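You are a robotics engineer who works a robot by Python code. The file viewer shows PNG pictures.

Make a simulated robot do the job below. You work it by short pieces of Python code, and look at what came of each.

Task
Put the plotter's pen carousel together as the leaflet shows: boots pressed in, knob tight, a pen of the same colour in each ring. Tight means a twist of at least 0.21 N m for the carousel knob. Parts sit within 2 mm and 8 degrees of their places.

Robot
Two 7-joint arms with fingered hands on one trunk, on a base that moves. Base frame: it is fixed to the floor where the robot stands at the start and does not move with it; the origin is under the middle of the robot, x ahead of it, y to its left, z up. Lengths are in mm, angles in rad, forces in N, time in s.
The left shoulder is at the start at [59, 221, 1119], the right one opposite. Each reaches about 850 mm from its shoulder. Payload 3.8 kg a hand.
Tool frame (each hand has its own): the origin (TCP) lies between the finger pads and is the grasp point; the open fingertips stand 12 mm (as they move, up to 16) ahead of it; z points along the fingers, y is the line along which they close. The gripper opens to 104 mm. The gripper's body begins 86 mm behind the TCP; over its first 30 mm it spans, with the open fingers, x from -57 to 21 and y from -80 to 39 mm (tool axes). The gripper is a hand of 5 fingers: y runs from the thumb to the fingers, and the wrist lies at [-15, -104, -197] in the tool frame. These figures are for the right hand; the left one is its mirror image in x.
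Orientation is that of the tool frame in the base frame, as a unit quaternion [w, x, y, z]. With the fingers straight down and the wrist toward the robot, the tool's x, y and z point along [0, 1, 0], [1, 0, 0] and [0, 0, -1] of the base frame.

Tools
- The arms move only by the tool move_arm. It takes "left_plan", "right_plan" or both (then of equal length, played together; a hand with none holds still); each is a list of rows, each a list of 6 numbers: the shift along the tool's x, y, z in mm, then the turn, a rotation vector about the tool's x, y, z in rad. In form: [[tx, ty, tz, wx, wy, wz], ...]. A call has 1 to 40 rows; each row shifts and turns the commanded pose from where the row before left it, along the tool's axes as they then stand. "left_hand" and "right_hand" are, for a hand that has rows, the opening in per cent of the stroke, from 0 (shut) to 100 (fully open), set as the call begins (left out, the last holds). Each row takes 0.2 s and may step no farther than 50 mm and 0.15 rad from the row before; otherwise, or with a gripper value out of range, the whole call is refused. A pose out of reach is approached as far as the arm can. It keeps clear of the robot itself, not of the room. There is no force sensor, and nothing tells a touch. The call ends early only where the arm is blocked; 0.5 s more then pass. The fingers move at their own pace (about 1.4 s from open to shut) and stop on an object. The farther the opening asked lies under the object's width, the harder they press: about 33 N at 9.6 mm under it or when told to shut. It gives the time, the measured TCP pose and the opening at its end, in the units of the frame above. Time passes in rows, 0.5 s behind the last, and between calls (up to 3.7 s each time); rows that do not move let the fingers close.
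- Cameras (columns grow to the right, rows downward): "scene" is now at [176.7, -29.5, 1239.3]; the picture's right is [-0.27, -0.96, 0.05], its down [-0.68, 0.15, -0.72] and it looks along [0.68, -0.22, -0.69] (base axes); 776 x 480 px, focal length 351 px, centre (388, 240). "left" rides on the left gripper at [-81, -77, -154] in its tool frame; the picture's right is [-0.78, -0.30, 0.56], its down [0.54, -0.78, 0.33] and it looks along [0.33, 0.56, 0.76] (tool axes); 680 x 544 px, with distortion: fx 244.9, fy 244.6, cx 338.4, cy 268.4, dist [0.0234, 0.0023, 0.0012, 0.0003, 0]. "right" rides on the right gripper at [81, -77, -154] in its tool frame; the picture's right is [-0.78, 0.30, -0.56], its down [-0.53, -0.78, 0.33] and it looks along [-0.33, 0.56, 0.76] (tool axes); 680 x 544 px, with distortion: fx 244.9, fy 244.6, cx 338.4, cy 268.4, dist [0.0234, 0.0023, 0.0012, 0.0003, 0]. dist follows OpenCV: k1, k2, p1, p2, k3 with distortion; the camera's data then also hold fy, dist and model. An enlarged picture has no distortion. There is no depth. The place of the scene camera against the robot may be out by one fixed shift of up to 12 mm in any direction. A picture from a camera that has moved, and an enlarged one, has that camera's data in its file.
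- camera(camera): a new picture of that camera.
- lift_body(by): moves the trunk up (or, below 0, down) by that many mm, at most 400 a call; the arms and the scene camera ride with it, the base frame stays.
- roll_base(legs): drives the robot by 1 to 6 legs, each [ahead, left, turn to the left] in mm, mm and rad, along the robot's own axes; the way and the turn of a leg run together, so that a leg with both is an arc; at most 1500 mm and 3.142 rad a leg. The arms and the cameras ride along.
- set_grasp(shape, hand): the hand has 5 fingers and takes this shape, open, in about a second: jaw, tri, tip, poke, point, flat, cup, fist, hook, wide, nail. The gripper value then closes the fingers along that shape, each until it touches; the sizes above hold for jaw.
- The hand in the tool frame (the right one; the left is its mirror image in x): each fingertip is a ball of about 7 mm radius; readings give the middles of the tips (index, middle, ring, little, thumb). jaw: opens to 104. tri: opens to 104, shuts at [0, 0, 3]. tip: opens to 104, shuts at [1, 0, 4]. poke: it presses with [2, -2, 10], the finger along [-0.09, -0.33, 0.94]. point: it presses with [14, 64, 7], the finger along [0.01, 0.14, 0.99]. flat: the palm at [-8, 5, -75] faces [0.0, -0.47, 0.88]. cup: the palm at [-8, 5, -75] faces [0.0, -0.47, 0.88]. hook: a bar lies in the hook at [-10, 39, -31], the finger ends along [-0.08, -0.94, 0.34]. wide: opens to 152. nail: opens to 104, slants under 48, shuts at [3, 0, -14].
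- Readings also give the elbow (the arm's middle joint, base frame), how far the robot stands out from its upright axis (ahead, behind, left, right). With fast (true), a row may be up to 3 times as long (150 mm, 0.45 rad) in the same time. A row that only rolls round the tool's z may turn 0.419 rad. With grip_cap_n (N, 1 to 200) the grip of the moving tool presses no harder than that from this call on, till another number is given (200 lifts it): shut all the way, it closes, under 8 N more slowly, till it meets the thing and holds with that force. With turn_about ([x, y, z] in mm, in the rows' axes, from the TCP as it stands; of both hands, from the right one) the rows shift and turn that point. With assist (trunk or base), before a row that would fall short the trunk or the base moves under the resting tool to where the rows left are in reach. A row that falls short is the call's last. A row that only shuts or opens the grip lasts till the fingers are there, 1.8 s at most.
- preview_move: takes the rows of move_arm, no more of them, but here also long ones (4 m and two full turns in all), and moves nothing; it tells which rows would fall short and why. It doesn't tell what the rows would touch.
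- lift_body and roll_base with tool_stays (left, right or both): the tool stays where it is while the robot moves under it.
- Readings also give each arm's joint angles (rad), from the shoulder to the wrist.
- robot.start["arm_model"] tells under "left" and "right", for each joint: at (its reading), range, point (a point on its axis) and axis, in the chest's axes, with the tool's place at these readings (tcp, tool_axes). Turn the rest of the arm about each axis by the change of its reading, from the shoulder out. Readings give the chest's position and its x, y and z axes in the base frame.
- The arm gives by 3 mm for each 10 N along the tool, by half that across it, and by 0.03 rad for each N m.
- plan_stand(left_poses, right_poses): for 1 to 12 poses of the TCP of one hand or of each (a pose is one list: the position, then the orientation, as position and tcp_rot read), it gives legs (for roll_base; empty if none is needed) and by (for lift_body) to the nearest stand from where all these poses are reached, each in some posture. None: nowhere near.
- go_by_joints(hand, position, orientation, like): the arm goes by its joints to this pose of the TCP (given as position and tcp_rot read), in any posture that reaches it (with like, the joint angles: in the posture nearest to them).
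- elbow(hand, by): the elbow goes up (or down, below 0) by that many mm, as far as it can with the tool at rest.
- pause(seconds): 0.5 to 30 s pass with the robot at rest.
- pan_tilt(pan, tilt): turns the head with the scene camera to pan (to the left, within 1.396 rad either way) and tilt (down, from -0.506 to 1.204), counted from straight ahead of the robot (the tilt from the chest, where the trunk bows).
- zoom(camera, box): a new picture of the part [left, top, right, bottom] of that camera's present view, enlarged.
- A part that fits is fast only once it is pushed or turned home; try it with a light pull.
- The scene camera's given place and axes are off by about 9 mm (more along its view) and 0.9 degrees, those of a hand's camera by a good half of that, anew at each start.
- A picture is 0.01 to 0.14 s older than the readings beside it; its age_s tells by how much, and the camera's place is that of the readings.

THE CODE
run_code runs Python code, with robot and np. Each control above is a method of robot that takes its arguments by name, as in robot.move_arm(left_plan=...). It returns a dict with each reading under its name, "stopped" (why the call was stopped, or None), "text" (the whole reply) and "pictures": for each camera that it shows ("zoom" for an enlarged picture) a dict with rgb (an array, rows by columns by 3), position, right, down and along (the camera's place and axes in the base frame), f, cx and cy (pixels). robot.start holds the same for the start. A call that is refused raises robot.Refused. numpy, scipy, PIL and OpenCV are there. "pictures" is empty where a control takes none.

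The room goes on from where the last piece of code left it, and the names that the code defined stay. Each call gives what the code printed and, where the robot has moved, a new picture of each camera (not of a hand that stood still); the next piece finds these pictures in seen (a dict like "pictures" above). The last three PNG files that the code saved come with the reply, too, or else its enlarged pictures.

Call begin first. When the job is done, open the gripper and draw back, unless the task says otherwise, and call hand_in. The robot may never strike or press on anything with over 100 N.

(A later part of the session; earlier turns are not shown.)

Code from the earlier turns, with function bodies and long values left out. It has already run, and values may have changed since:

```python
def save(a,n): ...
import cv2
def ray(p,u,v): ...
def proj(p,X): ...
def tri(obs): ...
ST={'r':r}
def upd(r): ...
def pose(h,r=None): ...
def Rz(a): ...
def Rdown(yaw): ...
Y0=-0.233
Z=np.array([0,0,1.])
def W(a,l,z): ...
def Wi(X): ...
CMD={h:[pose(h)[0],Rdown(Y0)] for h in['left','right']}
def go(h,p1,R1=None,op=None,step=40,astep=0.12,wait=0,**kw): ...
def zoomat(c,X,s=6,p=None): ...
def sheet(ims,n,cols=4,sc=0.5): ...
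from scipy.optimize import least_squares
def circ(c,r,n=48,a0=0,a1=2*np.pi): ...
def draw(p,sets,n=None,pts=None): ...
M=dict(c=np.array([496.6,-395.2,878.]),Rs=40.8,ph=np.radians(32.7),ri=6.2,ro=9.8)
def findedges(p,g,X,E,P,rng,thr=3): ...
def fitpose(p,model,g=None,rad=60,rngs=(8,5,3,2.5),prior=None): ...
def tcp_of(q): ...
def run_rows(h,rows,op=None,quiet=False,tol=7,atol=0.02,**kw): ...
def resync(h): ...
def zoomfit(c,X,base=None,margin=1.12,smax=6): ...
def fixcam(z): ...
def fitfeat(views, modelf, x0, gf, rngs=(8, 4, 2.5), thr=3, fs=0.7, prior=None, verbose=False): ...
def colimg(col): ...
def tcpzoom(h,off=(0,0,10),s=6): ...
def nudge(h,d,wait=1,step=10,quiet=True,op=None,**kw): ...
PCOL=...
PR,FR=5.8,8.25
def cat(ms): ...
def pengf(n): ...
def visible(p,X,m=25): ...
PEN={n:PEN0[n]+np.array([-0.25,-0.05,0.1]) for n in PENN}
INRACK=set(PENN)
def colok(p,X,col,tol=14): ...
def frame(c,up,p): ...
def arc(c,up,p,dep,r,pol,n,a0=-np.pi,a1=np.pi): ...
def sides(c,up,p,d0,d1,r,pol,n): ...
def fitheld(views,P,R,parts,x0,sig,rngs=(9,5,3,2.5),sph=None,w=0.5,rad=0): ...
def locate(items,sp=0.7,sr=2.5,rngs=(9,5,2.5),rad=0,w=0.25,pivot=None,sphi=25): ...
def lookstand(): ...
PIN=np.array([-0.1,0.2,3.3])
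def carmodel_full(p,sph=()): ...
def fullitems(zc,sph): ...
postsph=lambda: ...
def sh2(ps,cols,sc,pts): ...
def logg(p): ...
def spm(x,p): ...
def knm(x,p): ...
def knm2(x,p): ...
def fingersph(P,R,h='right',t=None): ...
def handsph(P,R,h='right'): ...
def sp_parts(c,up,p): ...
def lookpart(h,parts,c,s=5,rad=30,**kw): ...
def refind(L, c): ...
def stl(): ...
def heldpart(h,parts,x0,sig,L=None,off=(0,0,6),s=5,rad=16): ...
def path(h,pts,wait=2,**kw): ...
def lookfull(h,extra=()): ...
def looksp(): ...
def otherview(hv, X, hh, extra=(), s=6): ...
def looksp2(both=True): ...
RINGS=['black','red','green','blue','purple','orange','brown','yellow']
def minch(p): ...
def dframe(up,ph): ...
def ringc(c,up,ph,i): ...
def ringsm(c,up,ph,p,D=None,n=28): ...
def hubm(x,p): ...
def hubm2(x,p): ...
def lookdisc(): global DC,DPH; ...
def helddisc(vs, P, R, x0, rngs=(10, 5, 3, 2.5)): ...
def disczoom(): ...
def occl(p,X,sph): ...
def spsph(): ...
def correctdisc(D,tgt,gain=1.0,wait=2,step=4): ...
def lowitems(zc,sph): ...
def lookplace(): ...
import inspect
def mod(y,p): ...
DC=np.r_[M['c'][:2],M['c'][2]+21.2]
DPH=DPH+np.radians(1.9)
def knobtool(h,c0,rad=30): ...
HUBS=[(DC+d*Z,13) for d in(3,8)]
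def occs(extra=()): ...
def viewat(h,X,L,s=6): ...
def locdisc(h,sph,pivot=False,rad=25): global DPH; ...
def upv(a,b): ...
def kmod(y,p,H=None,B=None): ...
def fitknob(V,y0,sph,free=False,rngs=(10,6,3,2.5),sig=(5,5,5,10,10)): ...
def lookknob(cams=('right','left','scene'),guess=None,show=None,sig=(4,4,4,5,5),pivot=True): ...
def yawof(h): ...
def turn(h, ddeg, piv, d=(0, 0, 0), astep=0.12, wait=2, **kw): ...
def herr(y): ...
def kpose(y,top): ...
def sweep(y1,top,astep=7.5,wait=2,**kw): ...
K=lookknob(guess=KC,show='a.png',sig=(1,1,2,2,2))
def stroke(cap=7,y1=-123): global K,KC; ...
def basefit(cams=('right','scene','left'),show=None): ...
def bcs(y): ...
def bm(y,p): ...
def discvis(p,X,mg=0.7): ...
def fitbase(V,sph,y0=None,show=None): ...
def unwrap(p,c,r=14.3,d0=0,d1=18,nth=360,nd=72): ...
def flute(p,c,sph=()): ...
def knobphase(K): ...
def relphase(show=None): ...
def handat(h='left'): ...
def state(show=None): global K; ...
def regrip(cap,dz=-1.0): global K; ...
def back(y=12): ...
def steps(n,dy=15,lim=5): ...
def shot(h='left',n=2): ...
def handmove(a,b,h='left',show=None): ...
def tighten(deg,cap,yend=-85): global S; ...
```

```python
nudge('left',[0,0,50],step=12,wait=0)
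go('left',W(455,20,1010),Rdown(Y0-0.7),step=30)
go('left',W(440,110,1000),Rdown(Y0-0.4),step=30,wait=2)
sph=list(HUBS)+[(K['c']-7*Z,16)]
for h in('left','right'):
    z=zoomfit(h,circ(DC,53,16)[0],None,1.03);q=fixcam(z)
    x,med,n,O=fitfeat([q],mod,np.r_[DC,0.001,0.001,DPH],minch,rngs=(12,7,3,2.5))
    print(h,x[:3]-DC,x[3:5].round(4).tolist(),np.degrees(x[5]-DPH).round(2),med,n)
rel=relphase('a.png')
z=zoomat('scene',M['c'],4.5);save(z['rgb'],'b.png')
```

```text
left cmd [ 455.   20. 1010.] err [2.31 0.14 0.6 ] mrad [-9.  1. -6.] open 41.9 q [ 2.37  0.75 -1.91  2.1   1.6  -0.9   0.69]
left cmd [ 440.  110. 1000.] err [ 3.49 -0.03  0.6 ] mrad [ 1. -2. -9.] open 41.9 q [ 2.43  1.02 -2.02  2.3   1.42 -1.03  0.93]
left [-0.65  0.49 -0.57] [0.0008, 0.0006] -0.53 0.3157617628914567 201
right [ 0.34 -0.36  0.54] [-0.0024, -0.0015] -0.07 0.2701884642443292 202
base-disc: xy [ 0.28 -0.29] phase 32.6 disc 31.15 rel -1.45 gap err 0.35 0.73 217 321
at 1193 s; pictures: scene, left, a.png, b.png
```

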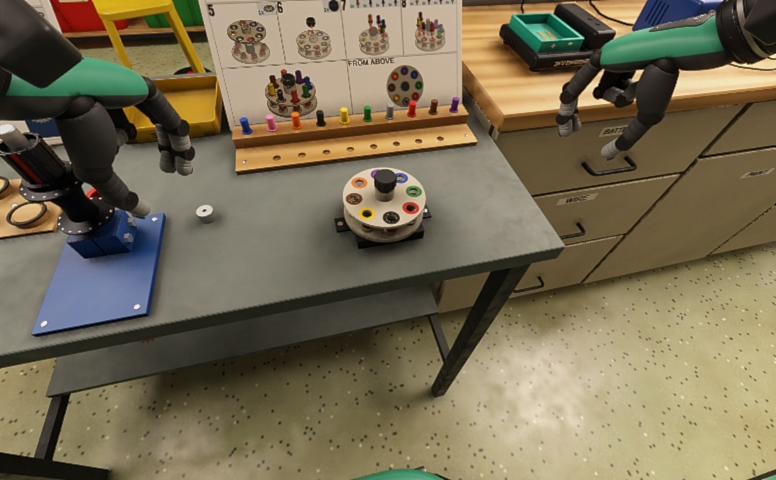

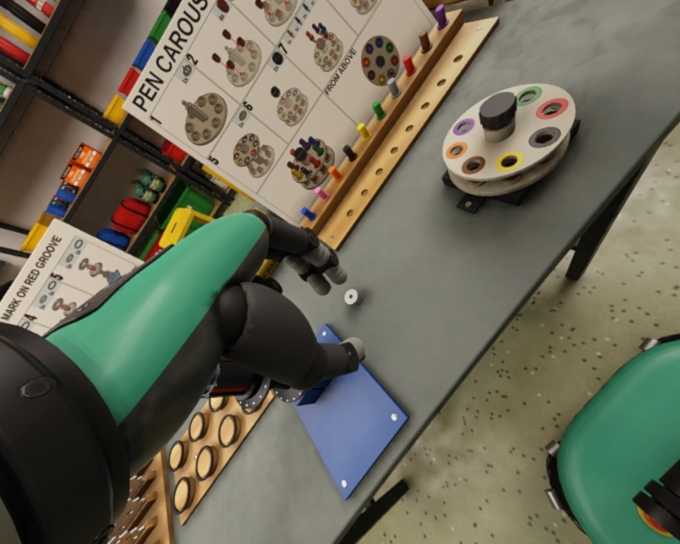

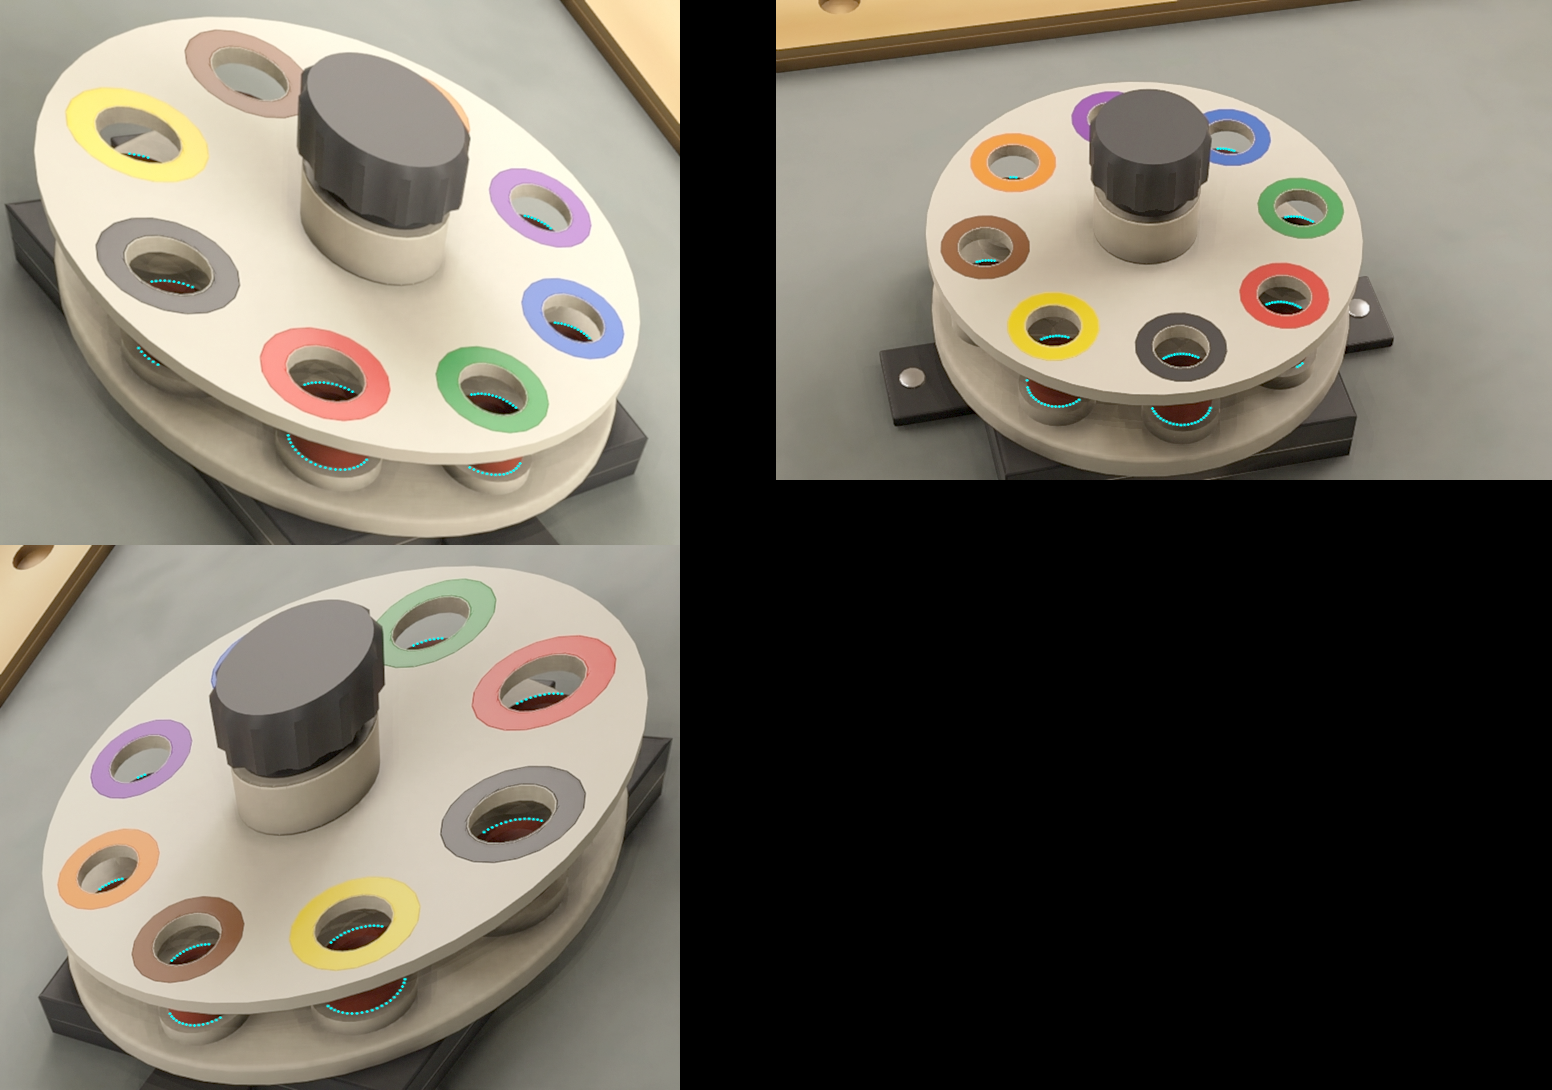

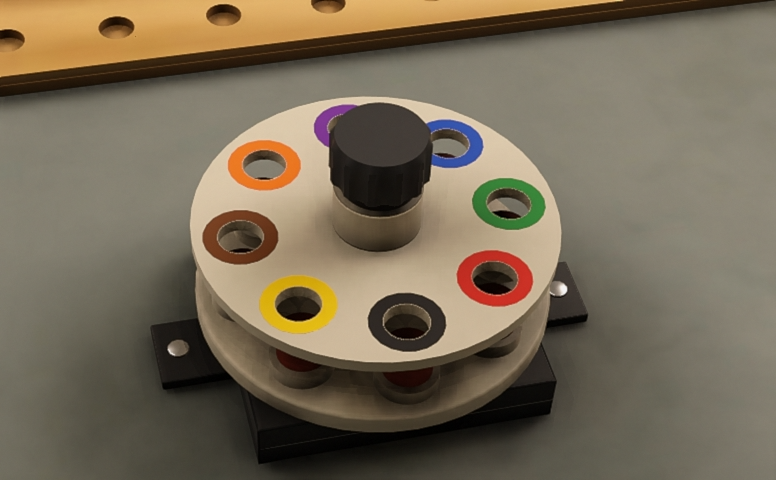

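```python
DC[2]=M['c'][2]+21.0
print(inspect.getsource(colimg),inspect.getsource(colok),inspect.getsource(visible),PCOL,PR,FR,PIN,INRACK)
print({k:Wi(v).round(1).tolist() for k,v in PEN.items()},RINGS)
r=upd(robot.set_grasp(shape='tip',hand='right'));resync('right')
go('right',W(520,-200,1010),Rdown(Y0+0.3),op=26)
go('right',PEN['orange']+35*Z,Rdown(Y0+0.3),wait=2)
print(ST['r']['right_fingertips'])
z=tcpzoom('right',(0,0,30),2.2);save(z['rgb'],'a.png')
```

```text
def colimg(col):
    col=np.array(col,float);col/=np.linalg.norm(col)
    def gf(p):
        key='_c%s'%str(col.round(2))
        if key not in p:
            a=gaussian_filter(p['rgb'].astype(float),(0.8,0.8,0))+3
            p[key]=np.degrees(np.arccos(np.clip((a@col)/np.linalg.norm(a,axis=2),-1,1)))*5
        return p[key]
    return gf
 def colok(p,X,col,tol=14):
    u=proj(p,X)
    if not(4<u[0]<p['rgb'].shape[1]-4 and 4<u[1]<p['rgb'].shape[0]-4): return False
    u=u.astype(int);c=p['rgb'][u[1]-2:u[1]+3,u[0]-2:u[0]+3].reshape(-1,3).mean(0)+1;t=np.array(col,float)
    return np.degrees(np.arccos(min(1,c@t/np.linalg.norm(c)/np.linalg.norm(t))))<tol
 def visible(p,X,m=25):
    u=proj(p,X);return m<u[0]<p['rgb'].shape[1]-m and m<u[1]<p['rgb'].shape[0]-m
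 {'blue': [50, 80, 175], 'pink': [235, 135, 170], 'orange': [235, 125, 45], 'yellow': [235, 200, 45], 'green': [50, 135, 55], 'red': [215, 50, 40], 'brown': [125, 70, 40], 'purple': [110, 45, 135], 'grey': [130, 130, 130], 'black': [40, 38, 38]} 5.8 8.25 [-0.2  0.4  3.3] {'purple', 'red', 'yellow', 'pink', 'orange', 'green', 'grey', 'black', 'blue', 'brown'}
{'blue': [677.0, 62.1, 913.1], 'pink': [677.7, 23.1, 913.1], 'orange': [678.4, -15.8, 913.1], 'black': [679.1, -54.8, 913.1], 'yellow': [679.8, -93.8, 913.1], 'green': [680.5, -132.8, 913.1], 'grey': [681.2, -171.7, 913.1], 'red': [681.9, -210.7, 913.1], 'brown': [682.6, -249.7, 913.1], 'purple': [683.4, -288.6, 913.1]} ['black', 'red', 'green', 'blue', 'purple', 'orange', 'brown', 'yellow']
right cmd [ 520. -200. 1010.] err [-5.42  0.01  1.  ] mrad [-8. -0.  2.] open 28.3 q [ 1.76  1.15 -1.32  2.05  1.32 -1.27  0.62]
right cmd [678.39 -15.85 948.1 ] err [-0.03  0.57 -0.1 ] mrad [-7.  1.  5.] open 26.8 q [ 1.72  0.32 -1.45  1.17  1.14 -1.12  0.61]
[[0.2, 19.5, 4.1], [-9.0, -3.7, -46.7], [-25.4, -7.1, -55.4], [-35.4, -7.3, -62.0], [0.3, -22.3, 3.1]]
at 1198 s; pictures: scene, right, a.png
```

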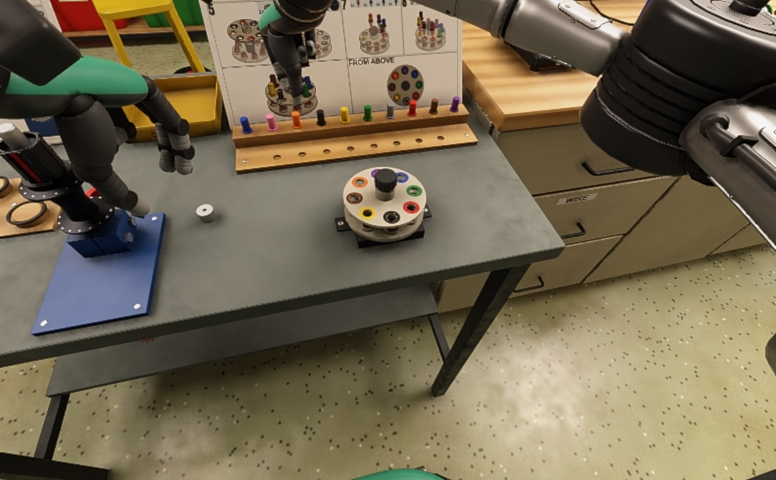

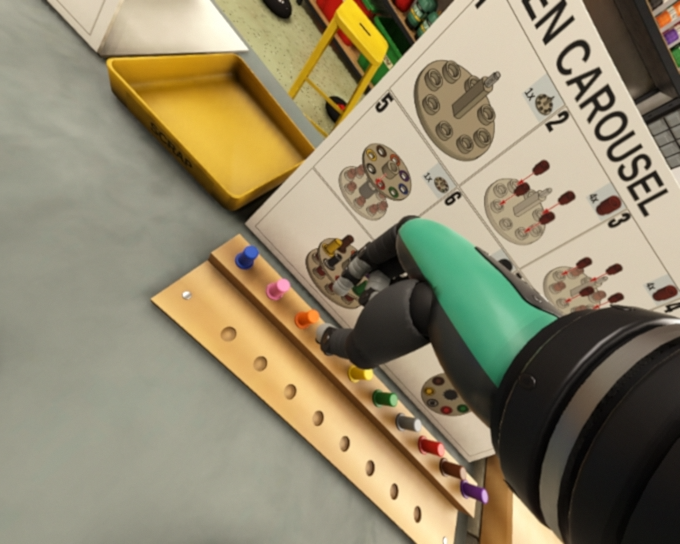

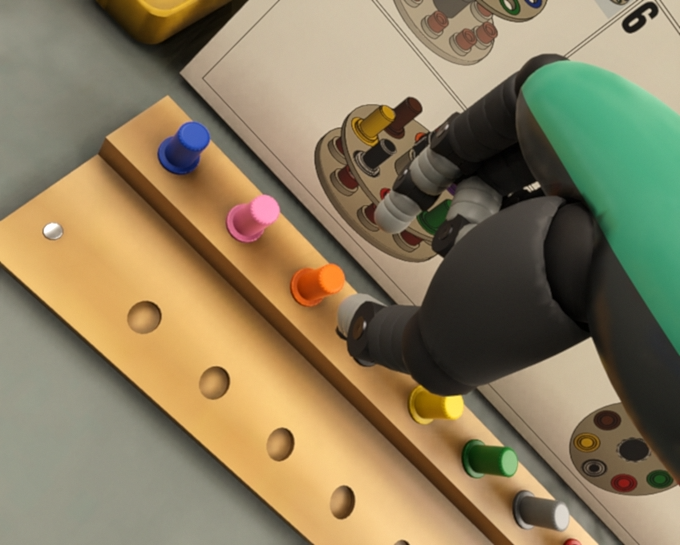

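```python
def penparts(name,low=None):
    gf=pengf(name)
    def parts(c,up,p):
        d=(c-p['position']);el=np.arcsin(abs(d@up)/np.linalg.norm(d));dmax=np.clip(20-6*np.tan(el),4,18)
        ms=[arc(c,up,p,0.6,PR-0.15,1,24,-1.5,1.5),sides(c,up,p,1.5,dmax,PR,1,10),arc(c,up,p,21.6,FR-0.05,1,30,np.pi-1.5,np.pi+1.5)]
        return [(cat(ms),gf,3)]
    return parts
def penintool(name,c0,h='right',sig=(4,4,4,0.01,0.01),rad=25,show=None,up=None):
    P,R=pose(h);z=tcpzoom(h,R.T@(c0-10*Z-P),6);q=fixcam(z);P,R=tcp_of(q);u=R.T@(Z if up is None else up)
    H=fitheld([q],P,R,penparts(name),np.r_[R.T@(c0-P),u[0]/-u[2],u[1]/-u[2]],np.array(sig),rad=rad,sph=handsph(P,R,h));H.update(P=P,R=R,q=q)
    print('  ',name,'in tool',H['x'][:3],'tilt%',(100*H['up'][:2]).round(1),'world-exp',H['c']-c0,H['med'].round(2),H['inl'],H['n'])
    if show: draw(q,H['pts'][0],show)
    return H
name='orange'
H=penintool(name,PEN[name])
PG=np.array([0.0,-0.3,-2.7])
nudge('right',H['R']@(H['x'][:3]-PG-[0,0,14]),wait=2,step=10)
H=penintool(name,PEN[name],show='a.png')
```

```text
orange in tool [ 2.76 -3.4  26.78] tilt% [-0.  -0.2] world-exp [-3.3   3.71  7.92] 0.35 67 74
   orange in tool [-0.05  0.27 13.42] tilt% [-0.  -0.2] world-exp [-3.56  4.15  5.83] 0.39 69 74
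at 1199 s; pictures: scene, right, a.png
```

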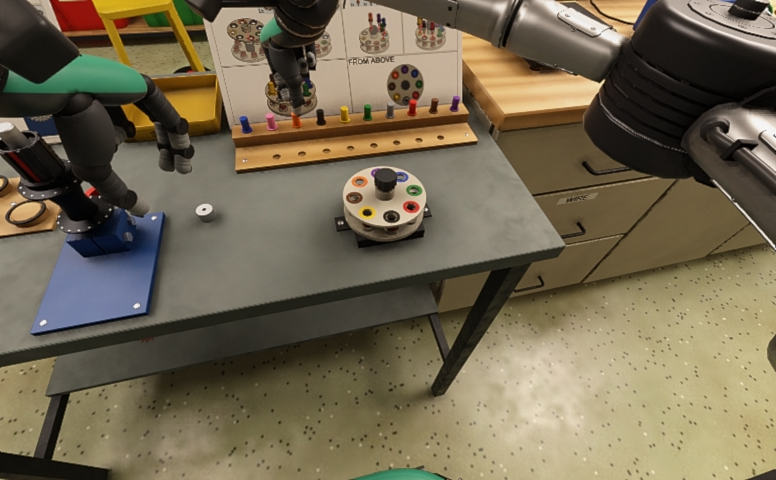

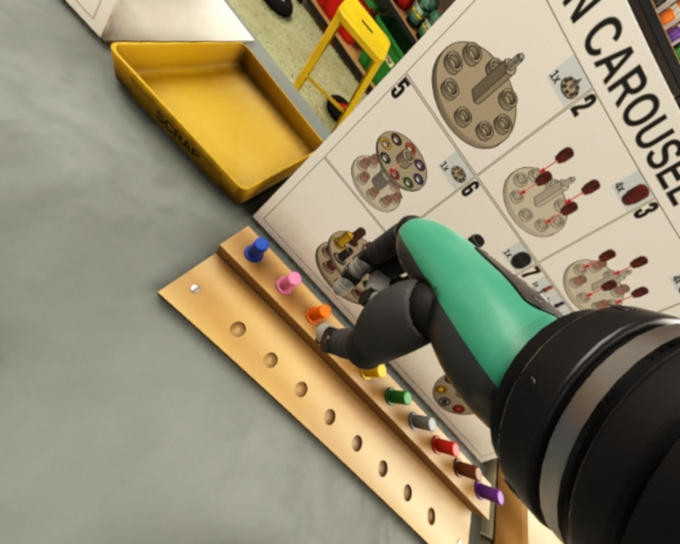

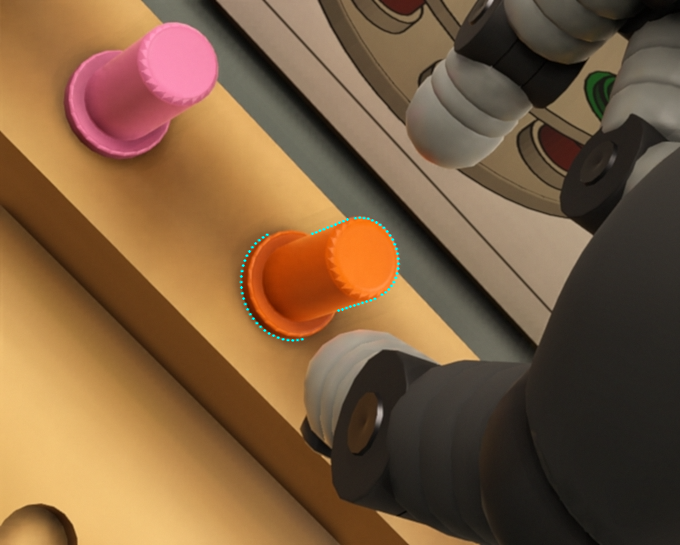

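```python
PS=dict(r=5.8,fr=8.25,L=22.0,ft=2.0,ch=0.6)
def penmod(c,up,p,S=None):
    S=S or PS
    d=(c-p['position']);el=np.arcsin(abs(d@up)/np.linalg.norm(d));dmax=np.clip(S['L']-S['ft']-6*np.tan(el),4,18)
    return cat([arc(c,up,p,S['ch']/2,S['r']-S['ch']*0.3,1,24,-1.3,1.3),sides(c,up,p,1.5,dmax,S['r'],1,10),arc(c,up,p,S['L']-0.3,S['fr'],1,30,np.pi-1.5,np.pi+1.5)])
def lminch(p):
    if '_lm' not in p: p['_lm']=minch(p)*2.0
    return p['_lm']
def penparts(name):
    return lambda c,up,p:[(penmod(c,up,p),lminch,3)]
H=penintool(name,PEN[name],show='a.png')
PV=[H['q']]
p0,R0c=CMD['right']
for dy in(0.55,-0.45):
    go('right',p0+[0,0,3],Rz(dy)@R0c,wait=2,quiet=True);H=penintool(name,PEN[name]);PV.append(H['q'])
go('right',p0,R0c,wait=2,quiet=True);H=penintool(name,PEN[name]);PV.append(H['q'])
for nm in('orange','pink'):
    y,med,n,O=fitfeat(PV,lambda y,p:penmod(y[:3],Z,p,dict(PS,r=y[3],fr=y[4],L=y[5])),np.r_[PEN[nm],5.8,8.25,22],lminch if nm=='orange' else pengf('pink'),rngs=(12,8,5,4),fs=2)
    print(nm,y[:3]-PEN[nm],y[3:],med,n)
sheet([draw(p,[penmod(PEN[name],Z,p)[0]]) for p in PV],'b.png',2,1.0)
```

```text
   orange in tool [-1.73  2.05 17.49] tilt% [-0.2  0.1] world-exp [-1.67  2.58  1.77] 0.29 71 74
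   orange in tool [-4.76  0.   20.75] tilt% [-0.2  0.2] world-exp [-2.2   0.76  3.31] 0.25 63 68
   orange in tool [ 0.33  4.56 19.68] tilt% [ 0.1 -0.4] world-exp [-0.61  2.56  4.04] 0.31 70 74
   orange in tool [-3.48  3.33 16.54] tilt% [-0.2  0.1] world-exp [-1.81  1.63  2.7 ] 0.28 68 74
orange [ 0.27  0.19 -0.61] [ 6.    8.26 22.54] 1.2562638696386952 261
pink [ 0.62 -0.22 -1.08] [ 6.14  8.42 20.93] 0.8869786623996347 213
at 1204 s; pictures: scene, a.png, b.png
```

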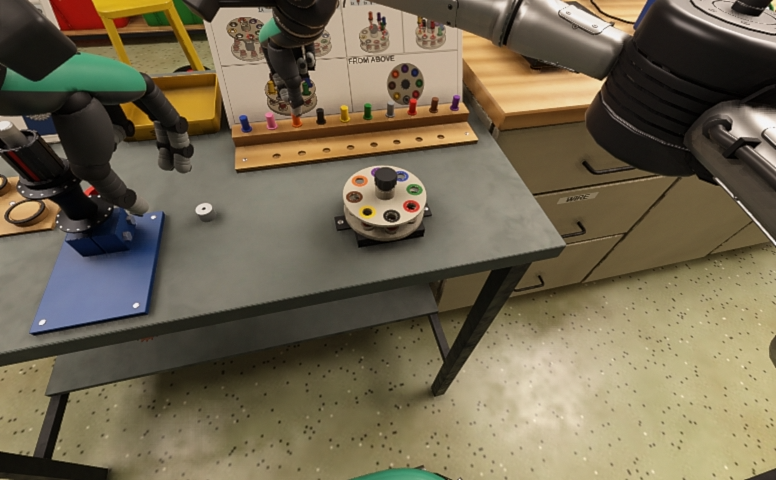

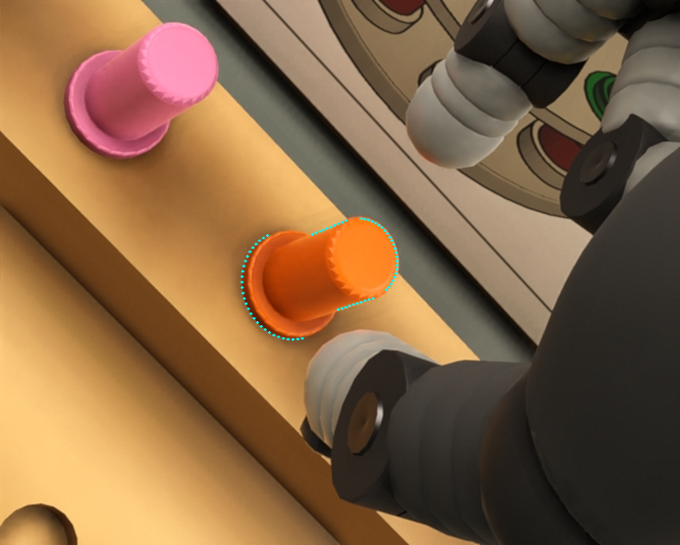

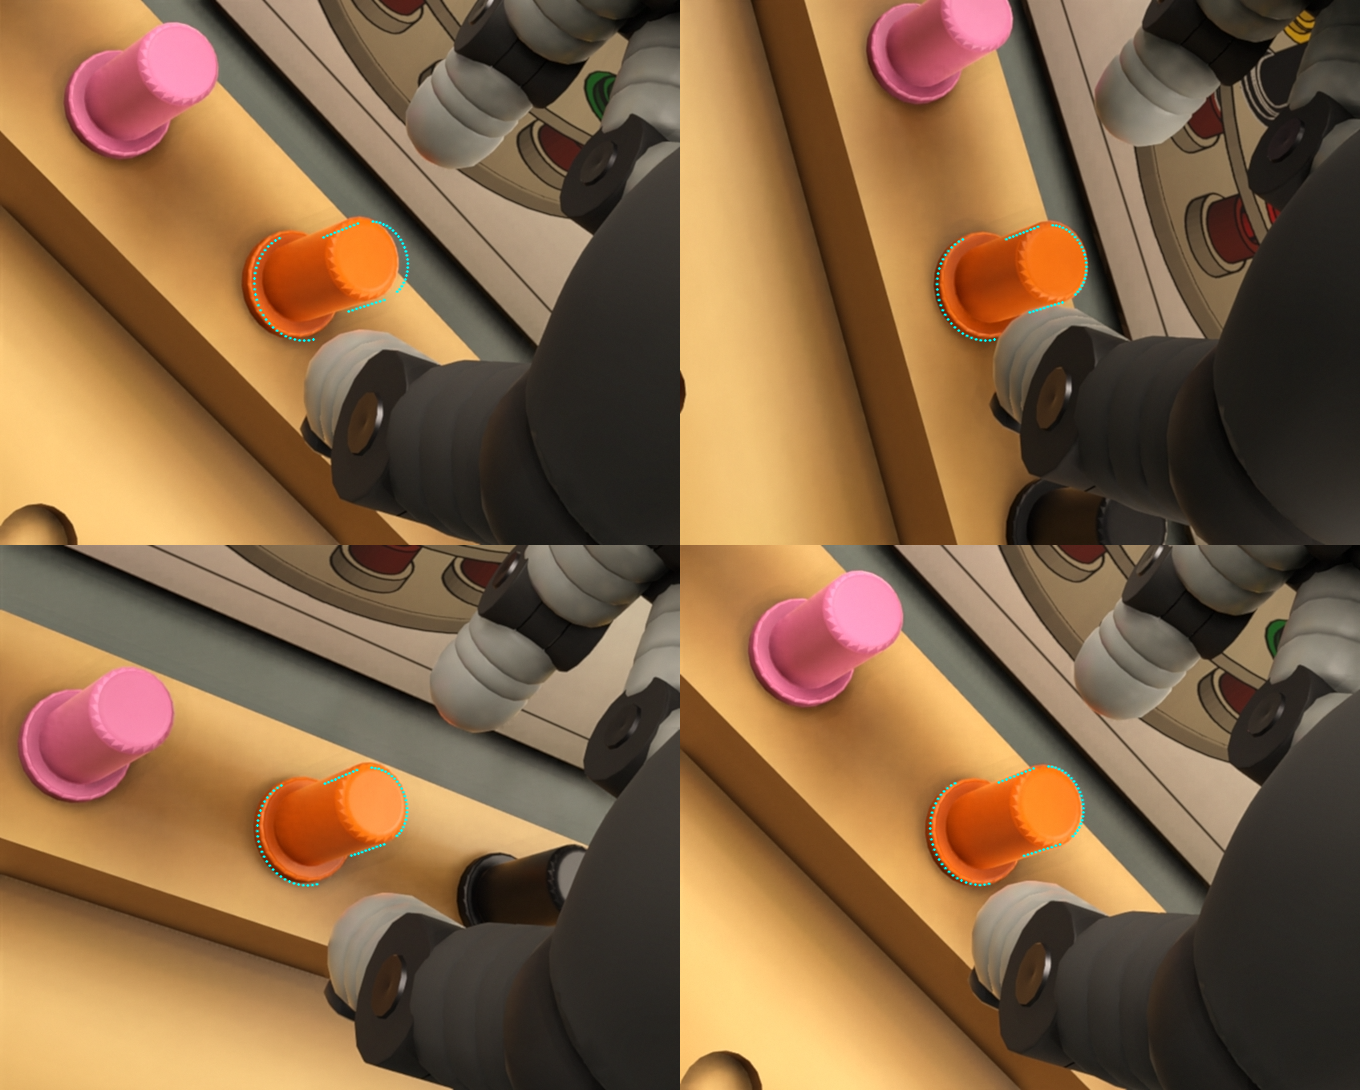

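```python
PS.update(r=6.0,fr=8.28,L=22.3)
for k in PEN: PEN[k][2]=912.6
PG=np.array([-0.1,0.0,-2.3])
def penat(name,show=None,rad=25): return penintool(name,PEN[name],sig=(4,4,0.02,0.01,0.01),show=show,rad=rad)
def centrepen(name):
    H=penat(name)
    for i in range(6):
        e=H['x'][:3]-PG
        if i and abs(e[0])<0.4 and abs(e[1])<0.9 and abs(e[2])<1.0: break
        nudge('right',H['R']@e*(1 if np.linalg.norm(e)>3 else 0.7),wait=2,step=7,op=20 if i==0 else None);H=penat(name,'a.png')
    return H
H=centrepen(name)
r=run_rows('right',[[0.]*6]*6,op=0,quiet=True,grip_cap_n=3);print(r['right_opening'],r['right_fingertips'])
H=penat(name,'b.png')
```

```text
orange in tool [-4.99  4.83 19.75] tilt% [ 0.2 -0.3] world-exp [-0.21  0.2  -0.  ] 0.28 70 74
   orange in tool [ 0.25 -0.55 -1.58] tilt% [ 0.6 -0.6] world-exp [ 0.04  0.24 -0.  ] 0.25 59 68
4.2 [[1.3, 10.9, 4.6], [-9.5, -2.7, -52.1], [-25.0, -5.5, -59.7], [-36.3, -6.3, -65.8], [-0.8, -11.2, 4.6]]
   orange in tool [ 0.34  0.14 -1.22] tilt% [ 0.9 -0.9] world-exp [ 0.71  0.19 -0.  ] 0.27 41 45
at 1208 s; pictures: scene, right, a.png, b.png
```

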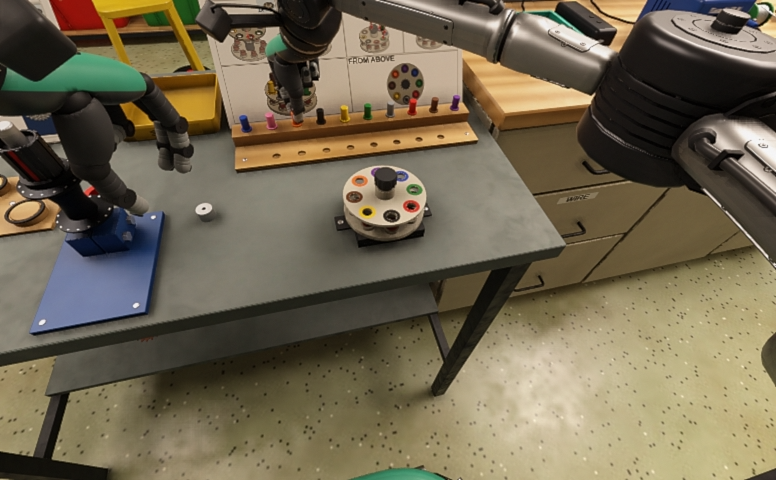

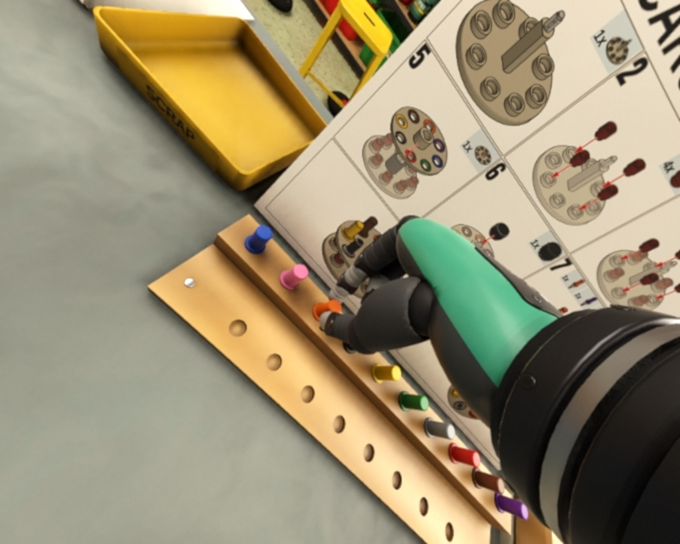

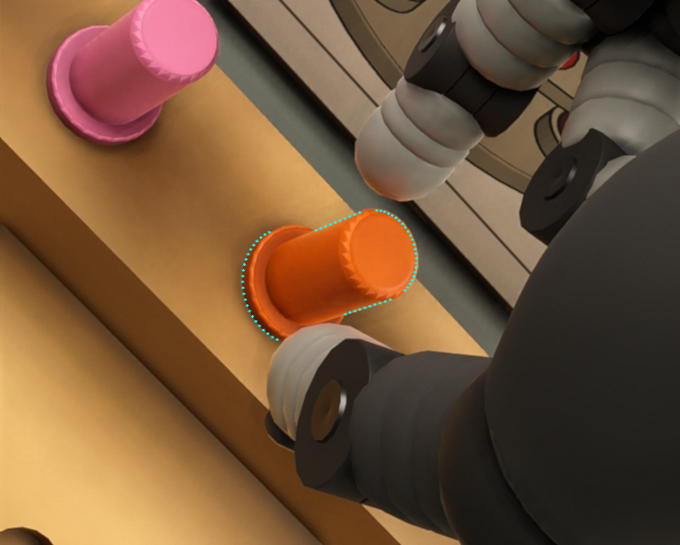

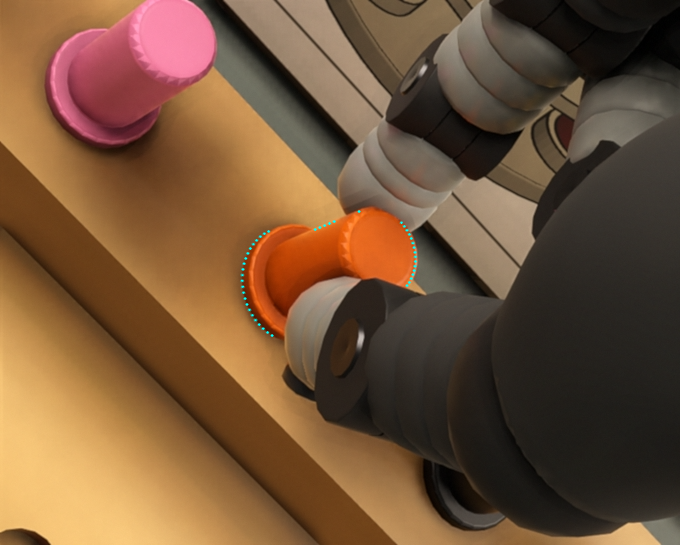

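```python
p,R=CMD['right']
r=path('right',[(p+[0,0,24],None,5),(p+[0,0,55],None,10)],wait=2,quiet=True);INRACK.discard(name);print(r['right_opening'],r['right_fingertips'])
P,R=pose('right')
zl=zoomat('left',P-20*Z,6);zs=zoomat('scene',P-20*Z,6);zr=tcpzoom('right',(0,0,18),6)
sheet([zl['rgb'],zr['rgb'],zs['rgb']],'a.png',2,1.0)
```

```text
4.2 [[1.7, 11.6, 5.8], [-7.5, -3.3, -53.1], [-25.0, -5.5, -59.7], [-36.3, -6.3, -65.8], [1.9, -10.1, 3.8]]
at 1210 s; pictures: scene, right, a.png
```

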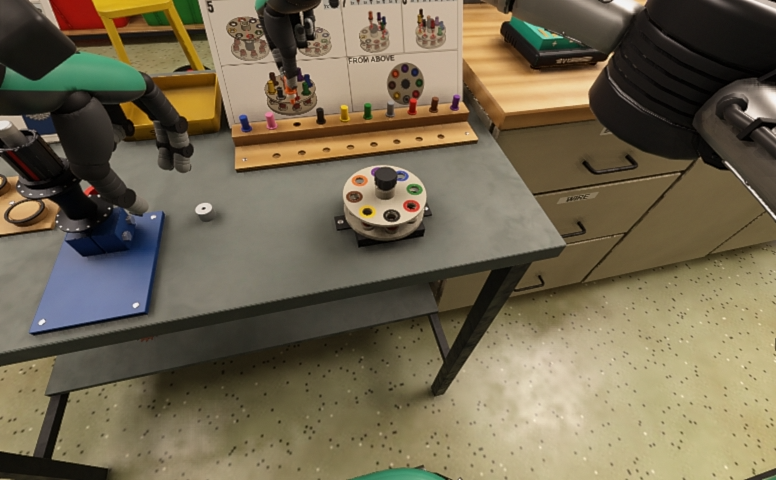

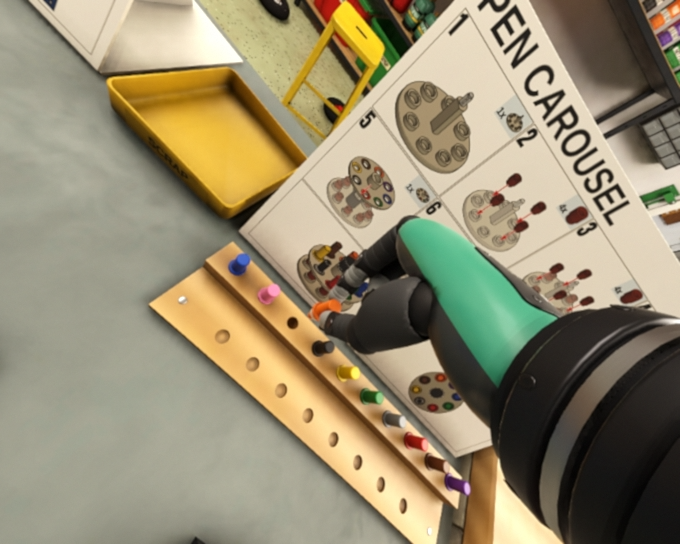

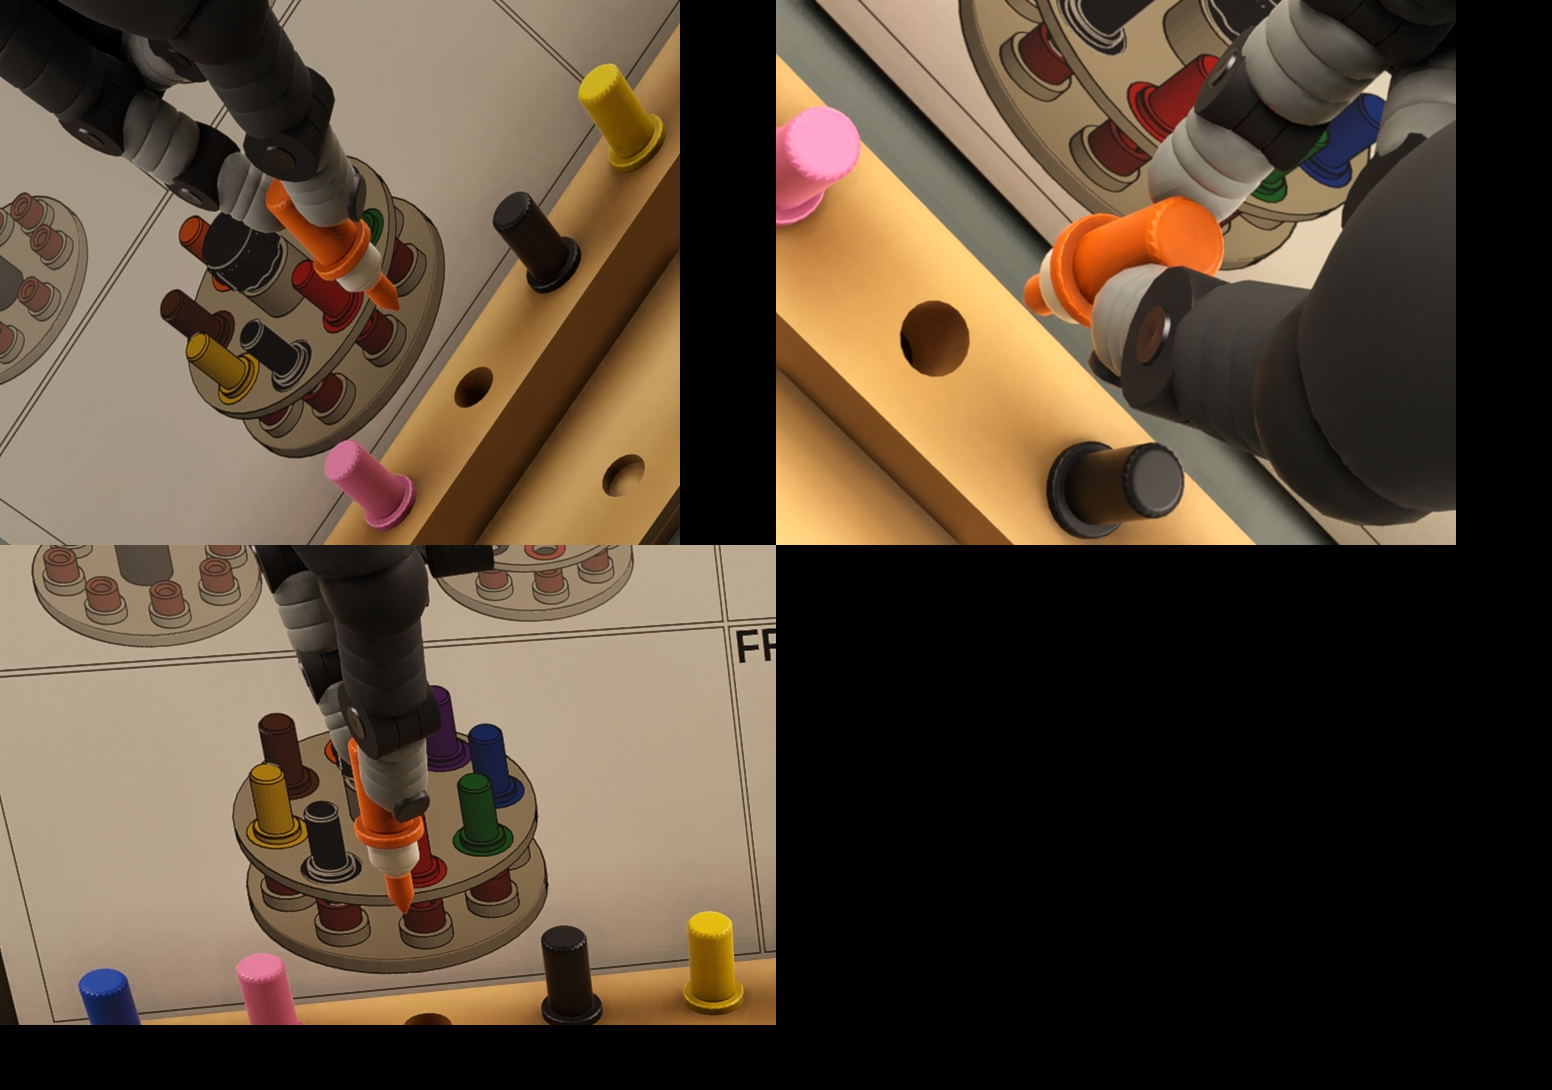

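```python
def locrack(h):
    pts=np.array([PEN[n]+d*Z for n in INRACK for d in(0,-24)]);z=zoomfit(h,pts,None,1.1)
    if h=='scene':
        ms=[penmod(PEN[n],Z,z) for n in INRACK];X,E,Pp=cat(ms);ok=occl(z,X,handsph(*pose('right'),'right'))
        q=fitpose(z,(X[ok],E[ok][:,:3],Pp[ok]),lminch(z),rad=50,prior=3);return dict(qs=[q],med=q['med'],inl=q['nok'],n=q['nok'],dx=q['position']-z['position'])
    sph=handsph(*pose('right'),'right')
    def mf(p):
        X,E,Pp=cat([penmod(PEN[n],Z,p) for n in INRACK if n not in('grey','pink') and visible(p,PEN[n],5)]);ok=occl(p,X,sph);return X[ok],E[ok],Pp[ok]
    return locate([(z,mf,lminch)],rad=10,rngs=(6,4,2.5,2.5),w=0.12)
Ls={h:locrack(h) for h in('right','left')}
for h,L in Ls.items(): print(h,L['med'],L['inl'],L['n'],L['dx'])
Pv,Rv=Ls['right']['P'],Ls['right']['R']
V=[viewat(h,Pv-20*Z,Ls[h]) for h in Ls]
tip=tri([V[0],V[1]],[(249,298),(398,311)]) if False else None
sheet([cv2.resize(V[0]['rgb'][150:400,200:500],None,fx=3,fy=3,interpolation=cv2.INTER_CUBIC),cv2.resize(V[1]['rgb'][130:380,200:500],None,fx=3,fy=3,interpolation=cv2.INTER_CUBIC)],'a.png',2,1.0)
```

```text
right 0.4840690815989591 381 444 [-0.2  -0.22  0.4  -2.24  0.42 -0.83  0.  ]
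left 0.3687160132871571 435 490 [ 0.35  0.25 -0.05  0.3  -0.81  3.19  0.  ]
at 1210 s; pictures: a.png
```

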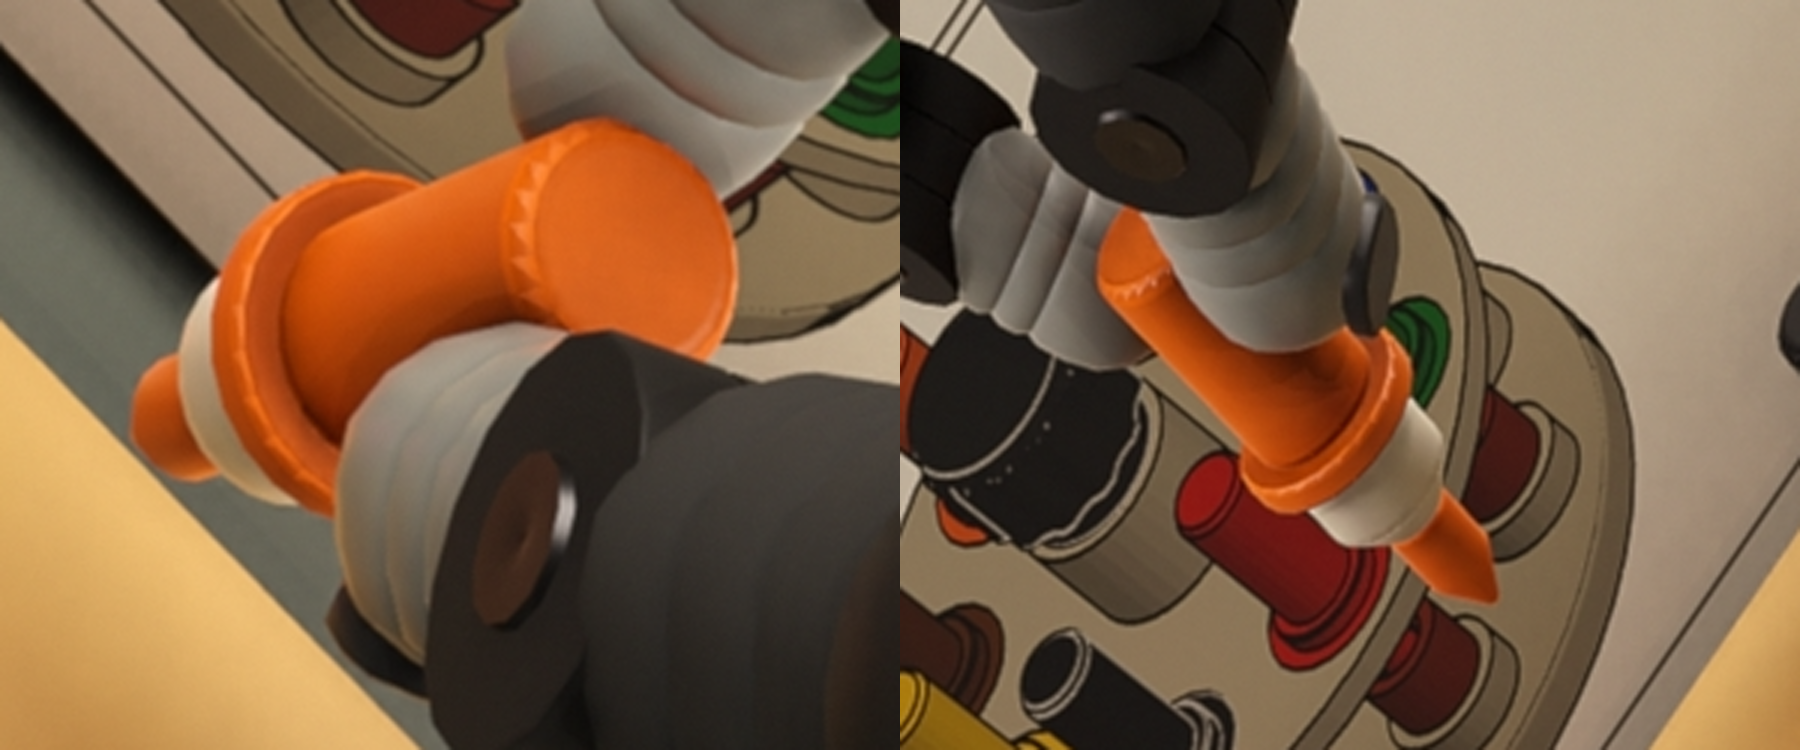

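```python
def fitpen(V,c0,u0,sph,S=None,free=(),rngs=(14,8,5,3,2.5),sig=(5,5,5,15,15),nib=True,gf=None):
    S=dict(S or PS);y=np.r_[c0,100*u0[:2]/u0[2],[S[k] for k in free]];y00=y.copy();sg=np.r_[sig,[2]*len(free)];gf=gf or lminch
    def md(y,p):
        T=dict(S,**dict(zip(free,y[5:])));c=y[:3];up=upv(y[3]/100,y[4]/100);ms=[penmod(c,up,p,T)]
        if nib:
            f,s=frame(c,up,p);d=np.linspace(T['n0'],T['n1'],8);ms.append(sides(c,up,p,T['n0'],T['n1'],T['nr'],1,8))
        return cat(ms)
    for rng in rngs:
        O=[]
        for p in V:
            m=md(y,p);f,n,ok=findedges(p,gf(p),*m,rng,3);ok&=occl(p,m[0],sph)
            if nib:
                c=y[:3];up=upv(y[3]/100,y[4]/100);ok[-16:]&=occl(p,m[0][-16:],[(c-up*d,6.3) for d in(24,27,30)]+[(c-up*21,8)])
            O.append((f,n,ok))
        raw=lambda y:np.concatenate([((proj(p,md(y,p)[0])-f)*n).sum(1)[ok] for p,(f,n,ok) in zip(V,O)])
        def res(u):
            e=raw(u);k=0.7 if rng<4 else 2.0;e=np.sign(e)*k*np.sqrt(np.log1p((e/k)**2));return np.r_[e,(u-y00)/sg]
        s=least_squares(res,y);y=s.x
    e=raw(y)
    return dict(y=y,c=y[:3],up=upv(y[3]/100,y[4]/100),med=np.median(abs(e)),inl=int((abs(e)<1).sum()),n=len(e),pts=[md(y,p)[0][ok] for p,(f,n,ok) in zip(V,O)],sd=np.sqrt(np.diag(np.linalg.inv(s.jac.T@s.jac))))
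PS.update(n0=34.,n1=39.,nr=3.0)
top,e1=tri([(V[0],200+630/3,150+250/3),(V[1],200+250/3,130+235/3)]);print(top,e1,Rv.T@(top-Pv))
o,d=ray(V[1],200+592/3,130+600/3)
# the tip lies on this ray, about 46 from the top
ts=np.linspace(300,500,2001);Xs=o+ts[:,None]*d;u=proj(V[0],Xs);k=np.argmin(np.linalg.norm(u-[200+130/3,150+435/3],axis=1));tip=Xs[k];print(np.linalg.norm(tip-top),u[k]);u0=(top-tip)/np.linalg.norm(top-tip);print(u0)
F=fitpen(V,top,u0,fingersph(Pv,Rv,'right'),free=('r','fr','L','nr'))
print(F['y'],F['sd'],F['med'],F['inl'],F['n']);print('tool',Rv.T@(F['c']-Pv),Rv.T@F['up'])
A=np.c_[d,F['up']];t=np.linalg.lstsq(A,F['c']-o,rcond=None)[0];print('length',t[1])
sheet([draw(p,[X,np.array([F['c']-F['up']*s for s in(31,33,35,40,45)])]) for p,X in zip(V,F['pts'])],'a.png',2,1.3)
```

```text
[ 704.16 -341.76  968.77] [0.18 0.18] [ 1.    0.4  -1.59]
43.67181716220168 [244.08 295.88]
[ 0.03 -0.01  1.  ]
[ 703.87 -341.84  969.15    0.36   -0.37    5.84    7.9    23.25    2.71] [0.15 0.09 0.13 0.88 0.57 0.06 0.1  0.14 0.09] 0.26801466172862143 102 115
tool [ 0.94  0.1  -1.96] [-0.01  0.   -1.  ]
length 44.5251519220687
at 1210 s; pictures: a.png
```

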